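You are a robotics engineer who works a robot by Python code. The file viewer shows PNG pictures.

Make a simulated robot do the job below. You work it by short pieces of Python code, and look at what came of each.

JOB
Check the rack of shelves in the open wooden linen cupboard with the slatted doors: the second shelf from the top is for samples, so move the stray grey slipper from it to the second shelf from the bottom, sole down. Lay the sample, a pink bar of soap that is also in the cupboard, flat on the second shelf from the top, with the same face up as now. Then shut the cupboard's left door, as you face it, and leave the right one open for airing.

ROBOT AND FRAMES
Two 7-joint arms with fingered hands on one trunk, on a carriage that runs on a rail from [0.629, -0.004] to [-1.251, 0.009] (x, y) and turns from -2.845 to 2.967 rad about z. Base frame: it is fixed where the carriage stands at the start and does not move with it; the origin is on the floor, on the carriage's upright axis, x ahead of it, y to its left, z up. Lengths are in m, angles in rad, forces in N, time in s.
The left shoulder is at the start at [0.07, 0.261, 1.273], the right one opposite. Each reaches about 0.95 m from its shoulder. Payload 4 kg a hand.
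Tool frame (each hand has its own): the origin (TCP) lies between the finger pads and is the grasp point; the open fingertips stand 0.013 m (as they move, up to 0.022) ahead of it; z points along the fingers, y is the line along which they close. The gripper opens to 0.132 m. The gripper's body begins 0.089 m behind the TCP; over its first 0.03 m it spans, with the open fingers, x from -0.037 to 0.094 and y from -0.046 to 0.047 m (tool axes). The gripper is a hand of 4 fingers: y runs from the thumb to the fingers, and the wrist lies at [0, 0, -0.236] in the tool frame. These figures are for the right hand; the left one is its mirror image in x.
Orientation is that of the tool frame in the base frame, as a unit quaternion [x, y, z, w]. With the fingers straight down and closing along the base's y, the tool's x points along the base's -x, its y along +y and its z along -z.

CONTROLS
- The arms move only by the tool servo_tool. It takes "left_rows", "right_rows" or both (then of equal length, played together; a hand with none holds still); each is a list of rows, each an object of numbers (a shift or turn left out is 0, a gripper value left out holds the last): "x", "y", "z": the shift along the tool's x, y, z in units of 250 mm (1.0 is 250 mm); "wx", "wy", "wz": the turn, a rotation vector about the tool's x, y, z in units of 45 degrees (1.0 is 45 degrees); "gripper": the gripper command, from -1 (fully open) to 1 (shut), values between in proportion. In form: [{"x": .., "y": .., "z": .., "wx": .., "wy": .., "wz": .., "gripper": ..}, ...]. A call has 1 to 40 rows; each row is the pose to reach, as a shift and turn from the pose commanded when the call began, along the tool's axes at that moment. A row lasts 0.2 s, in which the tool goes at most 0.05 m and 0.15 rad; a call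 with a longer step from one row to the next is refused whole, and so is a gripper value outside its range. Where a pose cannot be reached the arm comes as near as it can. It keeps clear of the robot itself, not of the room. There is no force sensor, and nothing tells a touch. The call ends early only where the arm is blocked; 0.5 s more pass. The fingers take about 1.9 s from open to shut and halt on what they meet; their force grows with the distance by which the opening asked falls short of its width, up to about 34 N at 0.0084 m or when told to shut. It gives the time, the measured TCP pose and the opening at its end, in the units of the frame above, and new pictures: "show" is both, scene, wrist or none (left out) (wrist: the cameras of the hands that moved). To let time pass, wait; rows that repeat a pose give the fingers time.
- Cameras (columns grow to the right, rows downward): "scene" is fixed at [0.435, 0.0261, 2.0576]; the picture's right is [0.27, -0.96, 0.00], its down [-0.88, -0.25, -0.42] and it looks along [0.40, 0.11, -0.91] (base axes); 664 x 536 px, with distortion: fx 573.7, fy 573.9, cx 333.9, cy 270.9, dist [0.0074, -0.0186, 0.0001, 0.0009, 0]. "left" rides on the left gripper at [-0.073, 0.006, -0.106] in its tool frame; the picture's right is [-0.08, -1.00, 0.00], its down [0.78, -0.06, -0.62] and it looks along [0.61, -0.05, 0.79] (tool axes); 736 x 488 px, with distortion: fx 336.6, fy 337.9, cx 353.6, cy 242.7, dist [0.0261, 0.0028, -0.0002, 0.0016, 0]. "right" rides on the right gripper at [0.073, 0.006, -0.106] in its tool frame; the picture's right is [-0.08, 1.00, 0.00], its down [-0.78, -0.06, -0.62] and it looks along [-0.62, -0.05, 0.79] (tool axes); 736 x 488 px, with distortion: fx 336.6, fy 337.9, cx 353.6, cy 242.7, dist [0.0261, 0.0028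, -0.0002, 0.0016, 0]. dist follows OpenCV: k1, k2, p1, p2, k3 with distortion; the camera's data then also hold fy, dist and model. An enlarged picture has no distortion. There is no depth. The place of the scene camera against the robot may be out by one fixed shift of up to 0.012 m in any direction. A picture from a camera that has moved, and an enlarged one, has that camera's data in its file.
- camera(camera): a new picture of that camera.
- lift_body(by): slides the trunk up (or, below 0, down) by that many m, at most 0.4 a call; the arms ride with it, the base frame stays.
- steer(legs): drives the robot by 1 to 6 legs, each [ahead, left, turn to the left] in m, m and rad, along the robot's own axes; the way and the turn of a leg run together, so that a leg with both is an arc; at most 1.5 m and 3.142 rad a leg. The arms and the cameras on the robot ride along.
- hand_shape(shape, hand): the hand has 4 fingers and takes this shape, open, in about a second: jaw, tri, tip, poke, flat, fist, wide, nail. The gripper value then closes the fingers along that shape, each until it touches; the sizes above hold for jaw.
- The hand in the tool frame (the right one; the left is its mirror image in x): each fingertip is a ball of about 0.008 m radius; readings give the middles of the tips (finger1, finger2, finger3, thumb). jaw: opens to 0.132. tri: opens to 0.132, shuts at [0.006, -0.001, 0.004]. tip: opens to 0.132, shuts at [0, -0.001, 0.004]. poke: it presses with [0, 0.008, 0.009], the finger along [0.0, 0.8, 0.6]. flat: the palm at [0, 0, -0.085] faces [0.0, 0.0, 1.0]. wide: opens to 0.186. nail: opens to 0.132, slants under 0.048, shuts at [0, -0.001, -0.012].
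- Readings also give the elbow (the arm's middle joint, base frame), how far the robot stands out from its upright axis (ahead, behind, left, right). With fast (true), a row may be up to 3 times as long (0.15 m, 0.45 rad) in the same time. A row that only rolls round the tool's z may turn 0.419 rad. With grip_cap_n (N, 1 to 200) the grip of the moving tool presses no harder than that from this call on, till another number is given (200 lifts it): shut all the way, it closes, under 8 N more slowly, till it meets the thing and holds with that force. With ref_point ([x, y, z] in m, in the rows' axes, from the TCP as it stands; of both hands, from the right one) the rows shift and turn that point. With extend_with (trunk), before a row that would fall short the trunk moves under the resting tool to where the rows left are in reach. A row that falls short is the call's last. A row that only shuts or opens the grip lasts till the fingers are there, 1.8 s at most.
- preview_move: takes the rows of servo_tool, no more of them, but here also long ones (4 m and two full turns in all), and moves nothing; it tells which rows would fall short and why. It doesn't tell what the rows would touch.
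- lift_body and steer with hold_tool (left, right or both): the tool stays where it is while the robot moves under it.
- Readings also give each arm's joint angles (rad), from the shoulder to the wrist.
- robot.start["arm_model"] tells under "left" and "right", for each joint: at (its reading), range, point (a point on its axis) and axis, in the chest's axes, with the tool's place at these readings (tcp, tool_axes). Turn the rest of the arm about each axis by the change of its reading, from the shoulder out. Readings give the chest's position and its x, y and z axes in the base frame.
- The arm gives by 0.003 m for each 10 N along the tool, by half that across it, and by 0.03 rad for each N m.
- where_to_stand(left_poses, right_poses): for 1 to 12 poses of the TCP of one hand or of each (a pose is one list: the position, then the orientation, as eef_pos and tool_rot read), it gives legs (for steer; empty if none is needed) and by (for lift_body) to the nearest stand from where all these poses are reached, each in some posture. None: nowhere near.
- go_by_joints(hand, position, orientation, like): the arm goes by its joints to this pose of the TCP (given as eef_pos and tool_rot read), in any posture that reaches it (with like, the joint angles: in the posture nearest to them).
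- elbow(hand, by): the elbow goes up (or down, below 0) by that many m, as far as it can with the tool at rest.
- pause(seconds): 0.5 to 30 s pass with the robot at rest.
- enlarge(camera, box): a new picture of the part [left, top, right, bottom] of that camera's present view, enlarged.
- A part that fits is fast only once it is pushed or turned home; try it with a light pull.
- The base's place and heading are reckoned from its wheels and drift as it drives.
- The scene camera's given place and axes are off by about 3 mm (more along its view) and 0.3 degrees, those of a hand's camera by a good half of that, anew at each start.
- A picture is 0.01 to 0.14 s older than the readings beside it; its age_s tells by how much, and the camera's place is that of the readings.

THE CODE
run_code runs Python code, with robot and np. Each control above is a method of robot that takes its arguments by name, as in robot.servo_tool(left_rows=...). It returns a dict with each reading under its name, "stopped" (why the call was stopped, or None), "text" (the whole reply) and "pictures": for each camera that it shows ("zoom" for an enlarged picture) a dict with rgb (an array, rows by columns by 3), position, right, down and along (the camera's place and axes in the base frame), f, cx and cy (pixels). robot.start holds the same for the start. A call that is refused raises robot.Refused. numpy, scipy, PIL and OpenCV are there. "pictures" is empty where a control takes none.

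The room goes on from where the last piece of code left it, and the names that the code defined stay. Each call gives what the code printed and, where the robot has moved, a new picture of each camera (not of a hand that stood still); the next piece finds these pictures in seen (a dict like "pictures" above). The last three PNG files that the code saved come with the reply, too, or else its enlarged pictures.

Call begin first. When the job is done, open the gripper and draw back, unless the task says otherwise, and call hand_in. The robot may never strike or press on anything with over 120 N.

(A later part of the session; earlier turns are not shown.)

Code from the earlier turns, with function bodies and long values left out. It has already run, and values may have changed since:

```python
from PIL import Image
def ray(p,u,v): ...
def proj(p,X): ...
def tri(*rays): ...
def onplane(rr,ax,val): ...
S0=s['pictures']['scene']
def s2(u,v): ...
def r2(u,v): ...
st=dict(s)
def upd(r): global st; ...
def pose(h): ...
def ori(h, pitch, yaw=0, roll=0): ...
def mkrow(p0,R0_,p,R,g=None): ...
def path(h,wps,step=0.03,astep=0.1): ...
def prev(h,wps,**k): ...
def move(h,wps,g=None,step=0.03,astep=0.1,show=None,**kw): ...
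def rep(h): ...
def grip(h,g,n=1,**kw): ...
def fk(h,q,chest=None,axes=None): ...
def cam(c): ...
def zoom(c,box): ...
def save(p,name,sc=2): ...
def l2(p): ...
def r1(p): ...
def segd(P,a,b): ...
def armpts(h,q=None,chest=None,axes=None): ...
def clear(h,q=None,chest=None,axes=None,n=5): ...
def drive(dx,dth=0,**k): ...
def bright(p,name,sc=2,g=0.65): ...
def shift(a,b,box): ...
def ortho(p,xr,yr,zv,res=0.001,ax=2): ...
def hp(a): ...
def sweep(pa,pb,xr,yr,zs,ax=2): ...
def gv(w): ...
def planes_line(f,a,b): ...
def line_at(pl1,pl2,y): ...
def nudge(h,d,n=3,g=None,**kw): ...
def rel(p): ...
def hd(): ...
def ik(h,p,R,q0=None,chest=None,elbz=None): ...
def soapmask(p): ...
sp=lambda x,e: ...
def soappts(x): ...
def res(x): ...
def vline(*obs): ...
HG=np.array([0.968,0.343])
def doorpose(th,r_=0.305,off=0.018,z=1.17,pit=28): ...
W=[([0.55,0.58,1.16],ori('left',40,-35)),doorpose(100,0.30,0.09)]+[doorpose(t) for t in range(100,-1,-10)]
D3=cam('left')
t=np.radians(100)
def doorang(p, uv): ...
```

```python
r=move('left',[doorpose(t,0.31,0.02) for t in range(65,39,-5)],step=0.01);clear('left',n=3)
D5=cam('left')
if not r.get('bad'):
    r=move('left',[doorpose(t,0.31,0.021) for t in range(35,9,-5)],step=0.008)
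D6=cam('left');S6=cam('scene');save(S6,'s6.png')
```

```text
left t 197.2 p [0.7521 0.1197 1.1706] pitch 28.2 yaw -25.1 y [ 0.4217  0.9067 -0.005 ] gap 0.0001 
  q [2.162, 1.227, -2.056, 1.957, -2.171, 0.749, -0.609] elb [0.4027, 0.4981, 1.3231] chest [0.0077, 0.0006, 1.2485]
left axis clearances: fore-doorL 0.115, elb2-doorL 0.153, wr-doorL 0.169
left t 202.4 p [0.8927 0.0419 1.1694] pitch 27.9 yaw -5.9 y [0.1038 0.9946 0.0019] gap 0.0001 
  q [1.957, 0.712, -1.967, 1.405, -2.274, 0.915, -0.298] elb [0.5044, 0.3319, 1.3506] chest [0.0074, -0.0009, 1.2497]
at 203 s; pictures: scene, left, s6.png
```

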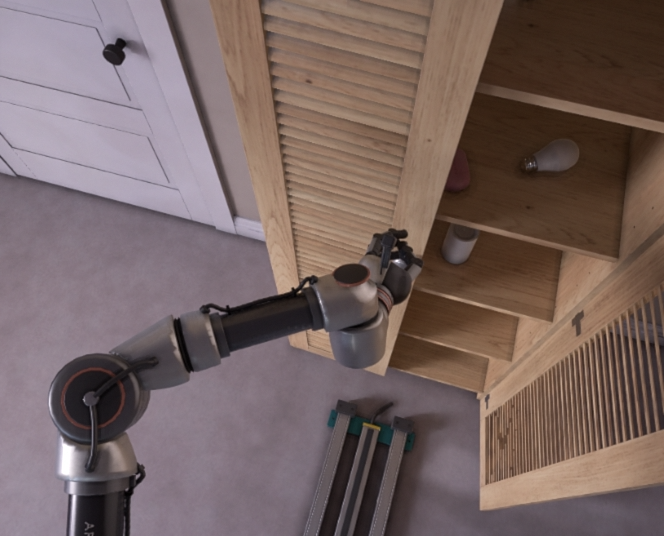

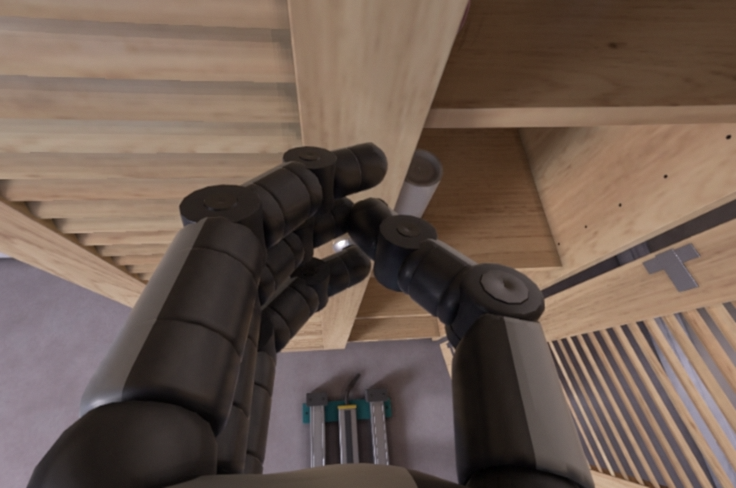

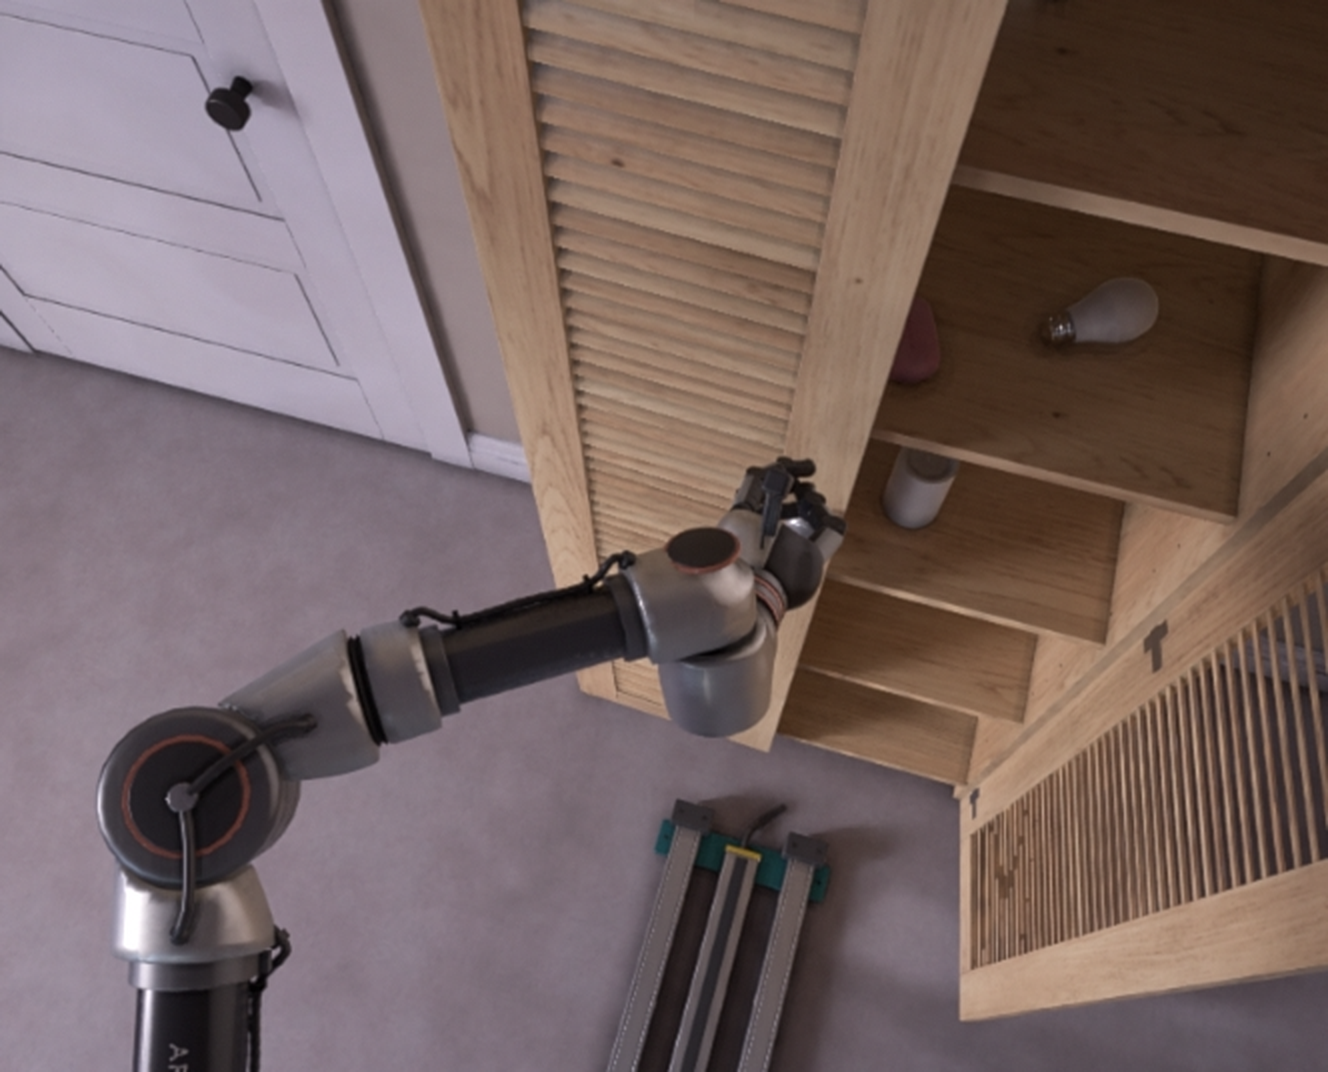

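```python
upd(robot.pause(seconds=2.5))
S7=cam('scene');D7=cam('left')
print('moved since',shift(S6,S7,(400,10,500,130)))
s7=l2(S7)
print('free edge',vline(ray(D6,468,5),ray(D6,430,110),s7(1005,0),s7(900,340),s7(770,748)))
print('stile',vline(ray(D6,288,5),ray(D6,301,130),s7(868,0),s7(800,350)))
print('hinge-side bottom',onplane(s7(581,692),2,0.07),'free bottom',onplane(s7(769,750),2,0.07),'E front r',onplane(s7(964,790),2,0.07),'E front mid',onplane(s7(780,740),2,0.07))
zz=zoom('scene',[340,330,440,410])
```

```text
moved since (0.984, array([ 1.6058, -6.2051], dtype=float32))
free edge (array([ 0.972 , -0.0075]), np.float64(0.0012753621884628655))
stile (array([0.9959, 0.0665]), np.float64(0.0012861436380326241))
hinge-side bottom [0.9817 0.3425 0.07  ] free bottom [ 0.9702 -0.0076  0.07  ] E front r [ 0.9933 -0.3489  0.07  ] E front mid [ 0.9929 -0.022   0.07  ]
at 205 s; pictures: scene, 199_zoom.png
```

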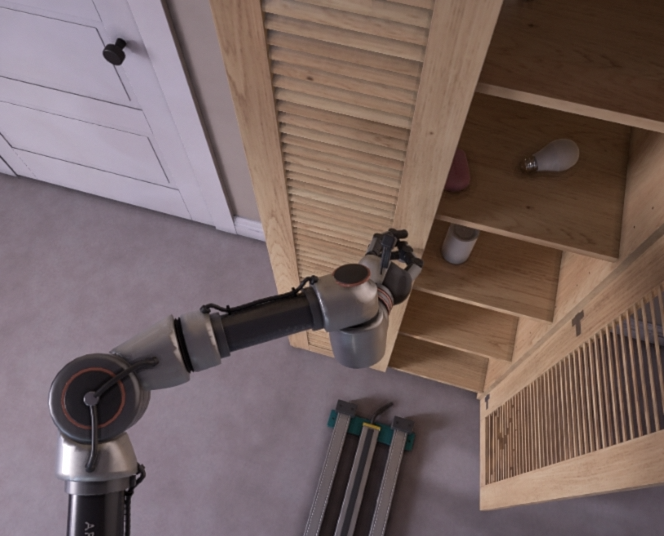

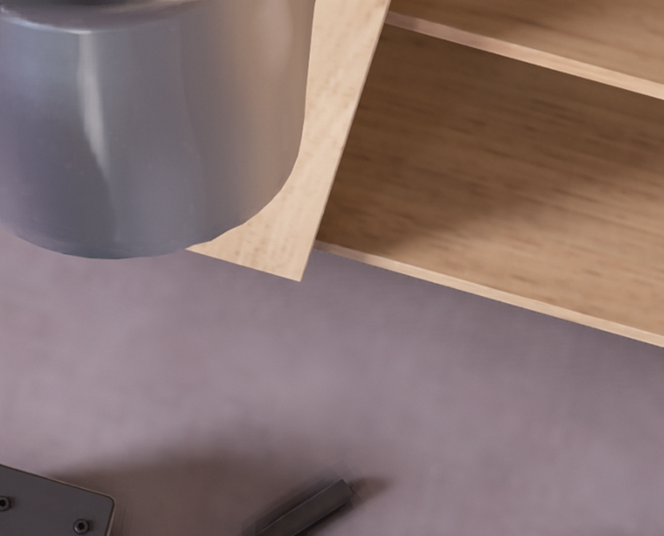

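```python
RD=ori('left',28,0)
r=move('left',[([0.938,0.035,1.17],RD)],step=0.008)
Sa=cam('scene');print('door shift',shift(S7,Sa,(400,10,470,130)))
for i in range(4):
    nudge('left',[0.004,0,0],n=2)
    Sb=cam('scene');print('   door shift',shift(S7,Sb,(400,10,470,130)),st['left_fingertips'][0])
    if i==1: D8=cam('left')
    if st['left_eef_pos'][0]<0.938+0.004*(i+1)-0.003: break
D9=cam('left')
Image.fromarray(np.hstack([D8['rgb'],D9['rgb']])).save('d.png')
```

```text
left t 206.7 p [0.9384 0.0344 1.1705] pitch 27.9 yaw 0.1 y [-0.001   1.      0.0017] gap 0.0001 
  q [1.894, 0.579, -1.939, 1.145, -2.238, 0.922, -0.335] elb [0.5207, 0.284, 1.3441] chest [0.0075, -0.001, 1.2497]
door shift (0.997, array([ 0.0102, -0.0268], dtype=float32))
left t 207.4 p [0.9425 0.0338 1.1699] pitch 28.0 yaw 0.0 y [0.0007 1.     0.0027] gap 0.0001 
  q [1.888, 0.576, -1.937, 1.127, -2.234, 0.911, -0.346] elb [0.5192, 0.2842, 1.342] chest [0.0075, -0.0009, 1.2497]
   door shift (0.998, array([ 0.0088, -0.0261], dtype=float32)) [-0.0231, -0.0017, 0.0024]
left t 208.0 p [0.9463 0.034  1.169 ] pitch 28.0 yaw 0.0 y [0.0007 1.     0.0027] gap 0.0001 
  q [1.881, 0.571, -1.934, 1.107, -2.229, 0.902, -0.36] elb [0.522, 0.2788, 1.3388] chest [0.0074, -0.0008, 1.2497]
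   door shift (0.997, array([0.0068, 0.0064], dtype=float32)) [-0.0231, -0.0017, 0.0024]
left t 208.8 p [0.9464 0.0361 1.1692] pitch 27.8 yaw 0.1 y [-0.001   1.      0.0017] gap 0.0001 
  q [1.876, 0.565, -1.932, 1.094, -2.227, 0.897, -0.363] elb [0.5189, 0.2802, 1.3402] chest [0.0058, -0.0002, 1.2501]
   door shift (0.997, array([ 0.0057, -0.0074], dtype=float32)) [-0.0229, -0.0022, 0.0023]
at 209 s; pictures: scene, left, d.png
```

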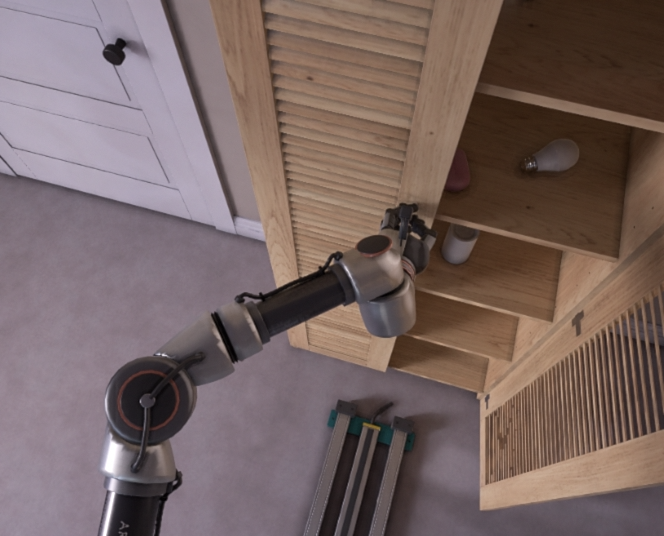

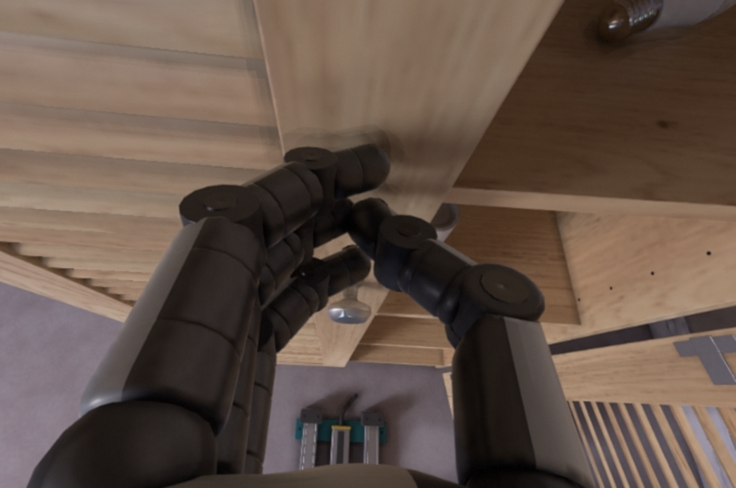

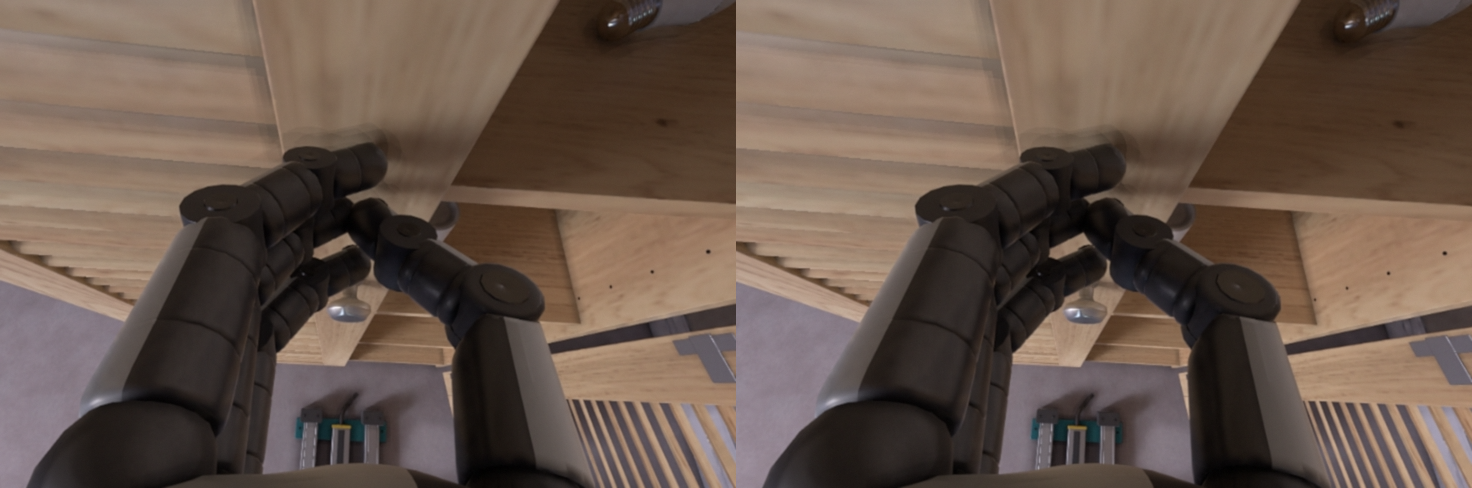

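```python
nudge('left',[-0.05,0,0],n=4)
r=move('left',[([0.72,-0.02,1.2],ori('left',10,0))],g=-1,grip_cap_n=200)
grip('left',-1);grip('right',-1,grip_cap_n=200)
r=drive(-0.12)
r=move('left',[([0.62,-0.12,1.25],ori('left',0,12))]);clear('left')
upd(robot.pause(seconds=3))
F=cam('scene');FL=cam('left');bright(FL,'fl.png',2,0.8);save(F,'f.png')
print('left door',shift(S7,F,(400,10,470,130)),'right door',shift(S0,F,(570,400,660,505)),'bulb',shift(S0,F,(510,130,590,185)),'candle',shift(S0,F,(445,228,485,270)))
```

```text
left t 210.0 p [0.9009 0.0348 1.1712] pitch 27.9 yaw -0.1 y [0.0017 1.     0.001 ] gap 0.0001 
  q [1.946, 0.632, -1.969, 1.333, -2.286, 1.005, -0.222] elb [0.5115, 0.3041, 1.3571] chest [0.0068, 0.0013, 1.2495]
left t 211.9 p [ 0.7183 -0.0207  1.1999] pitch 10.1 yaw 0.1 y [-0.0013  1.      0.0015] gap 0.132 
  q [2.046, 0.546, -1.991, 2.019, -2.628, 1.627, 0.321] elb [0.504, 0.2812, 1.3938] chest [0.0068, 0.0008, 1.25]
gap 0.132 [[-0.023, 0.0742, 0.0059], [0.0005, 0.0741, 0.0047], [0.0241, 0.0744, 0.0059], [0.0003, -0.0756, 0.0042]]
gap 0.1306 [[0.0223, 0.074, 0.0052], [-0.0006, 0.0739, 0.0051], [-0.0226, 0.0739, 0.0048], [0.0002, -0.0759, 0.0028]]
base [-0.114, 0.0006, -0.345] [-0.1153, -0.0004, 1.2504]
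{}
left t 217.5 p [ 0.6178 -0.1189  1.2503] pitch 0.0 yaw 12.1 y [-0.2096  0.9778 -0.0042] gap 0.132 
  q [2.08, 0.094, -2.093, 1.536, -2.503, 1.737, 0.398] elb [0.3558, 0.1208, 1.4193] chest [-0.1138, 0.0017, 1.2513]
left axis clearances: hand-doorR 0.266, fore-doorR 0.293, wr-doorR 0.293, elbow-doorL 0.374, upper-doorL 0.374
left door (0.993, array([0.0197, 0.0341], dtype=float32)) right door (0.989, array([ 0.0559, -0.0425], dtype=float32)) bulb (0.96, array([0.6356, 0.0489], dtype=float32)) candle (0.908, array([0.9511, 0.654 ], dtype=float32))
at 221 s; pictures: scene, right, left, fl.png, f.png
```

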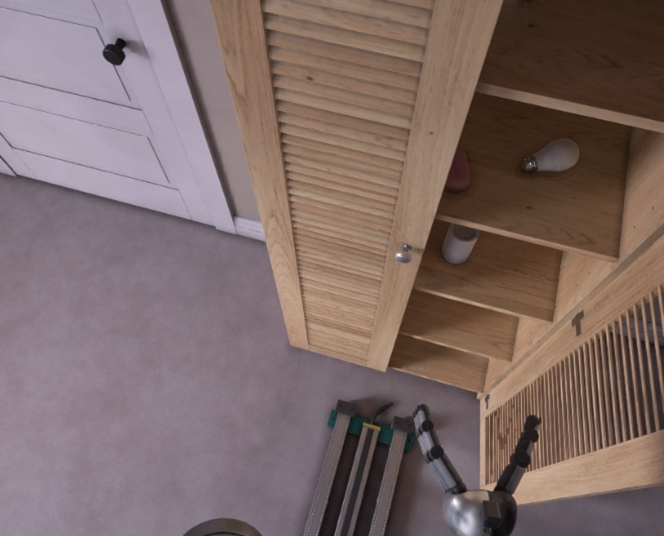

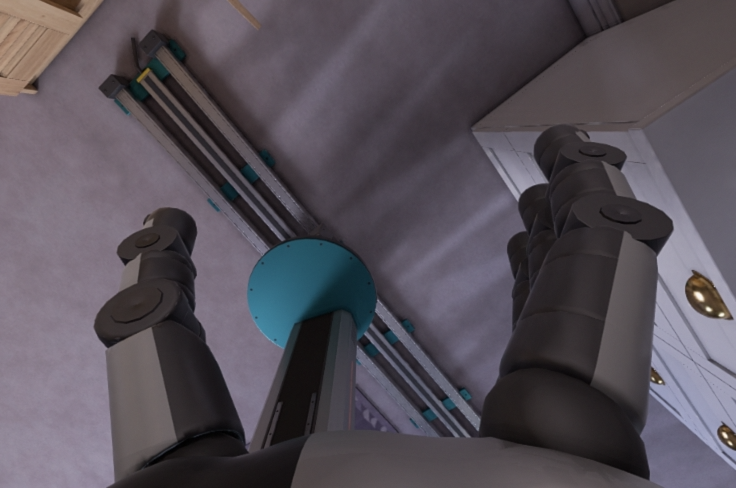

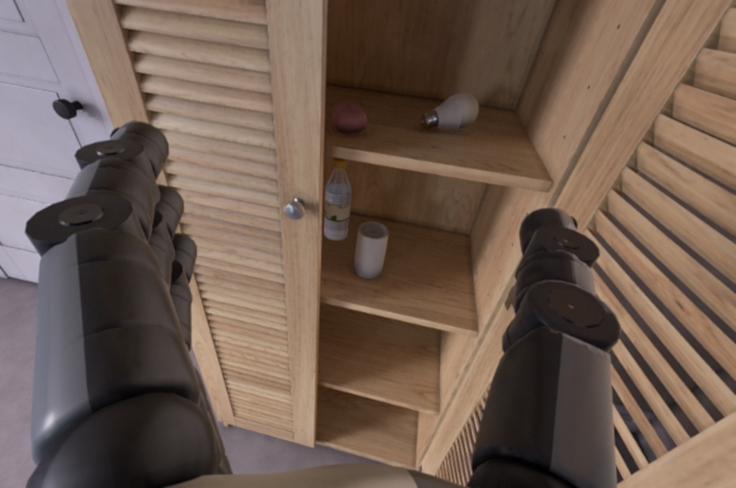

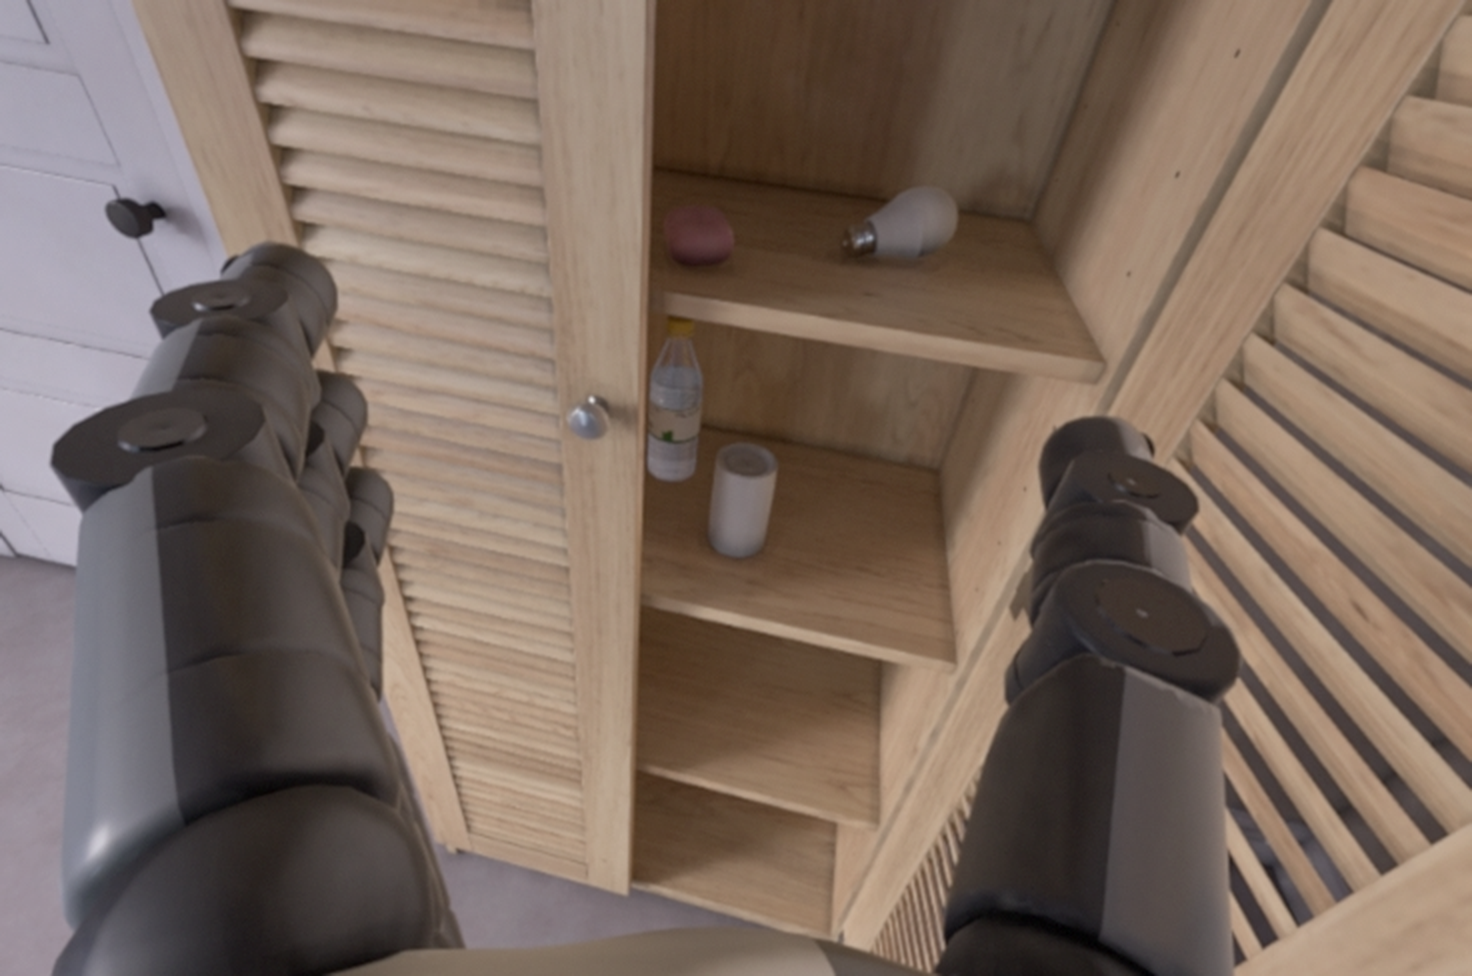

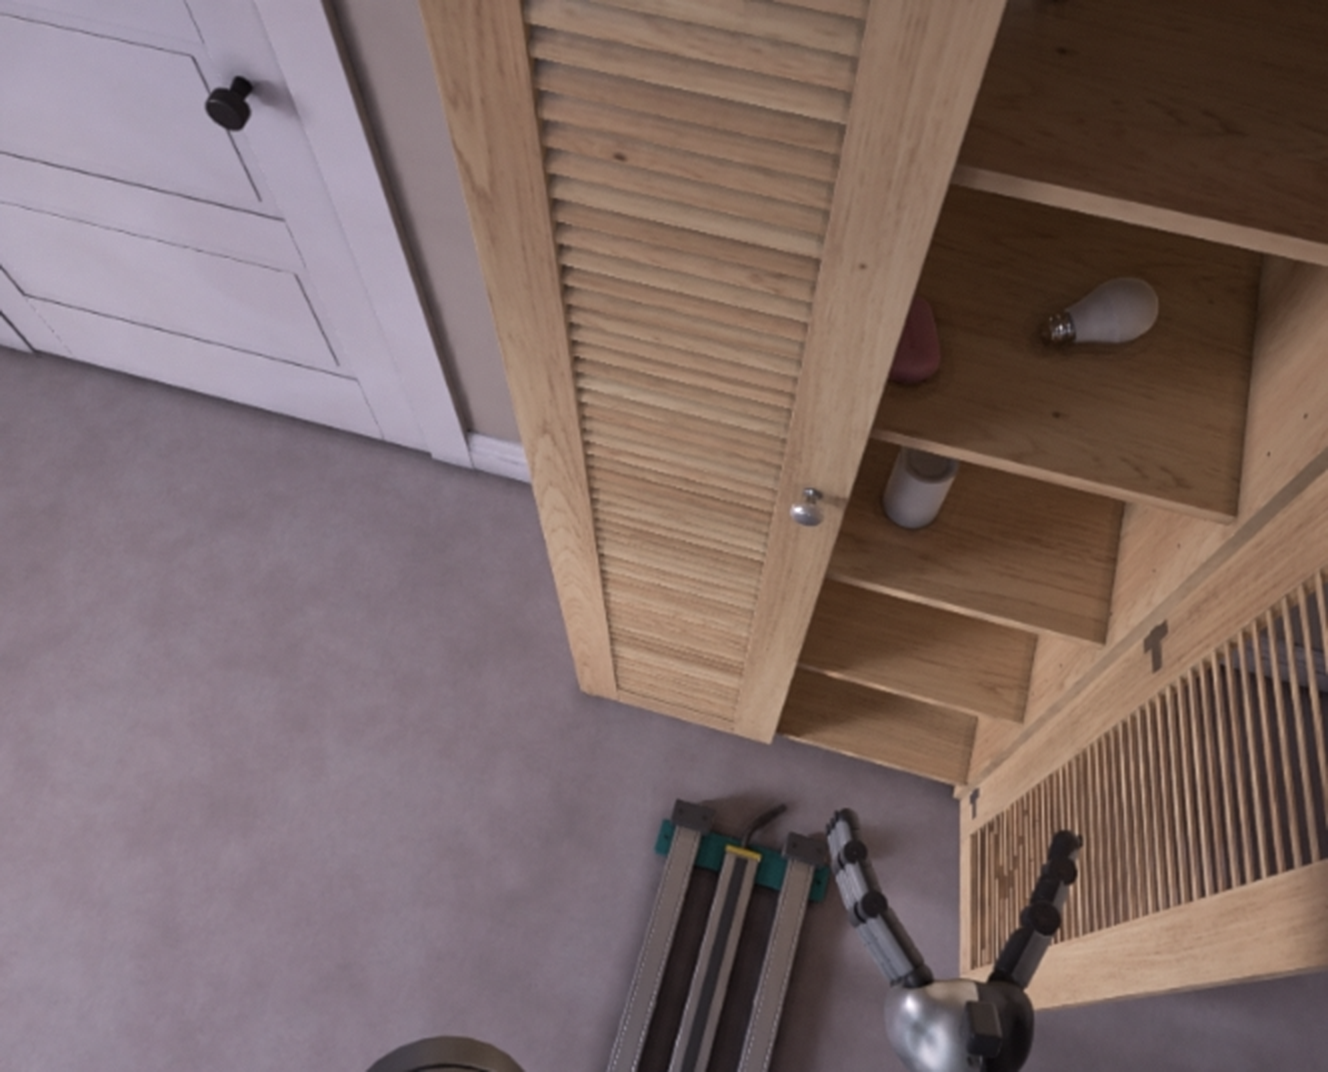

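Request:
hand_in()

```text
Handed in.
```

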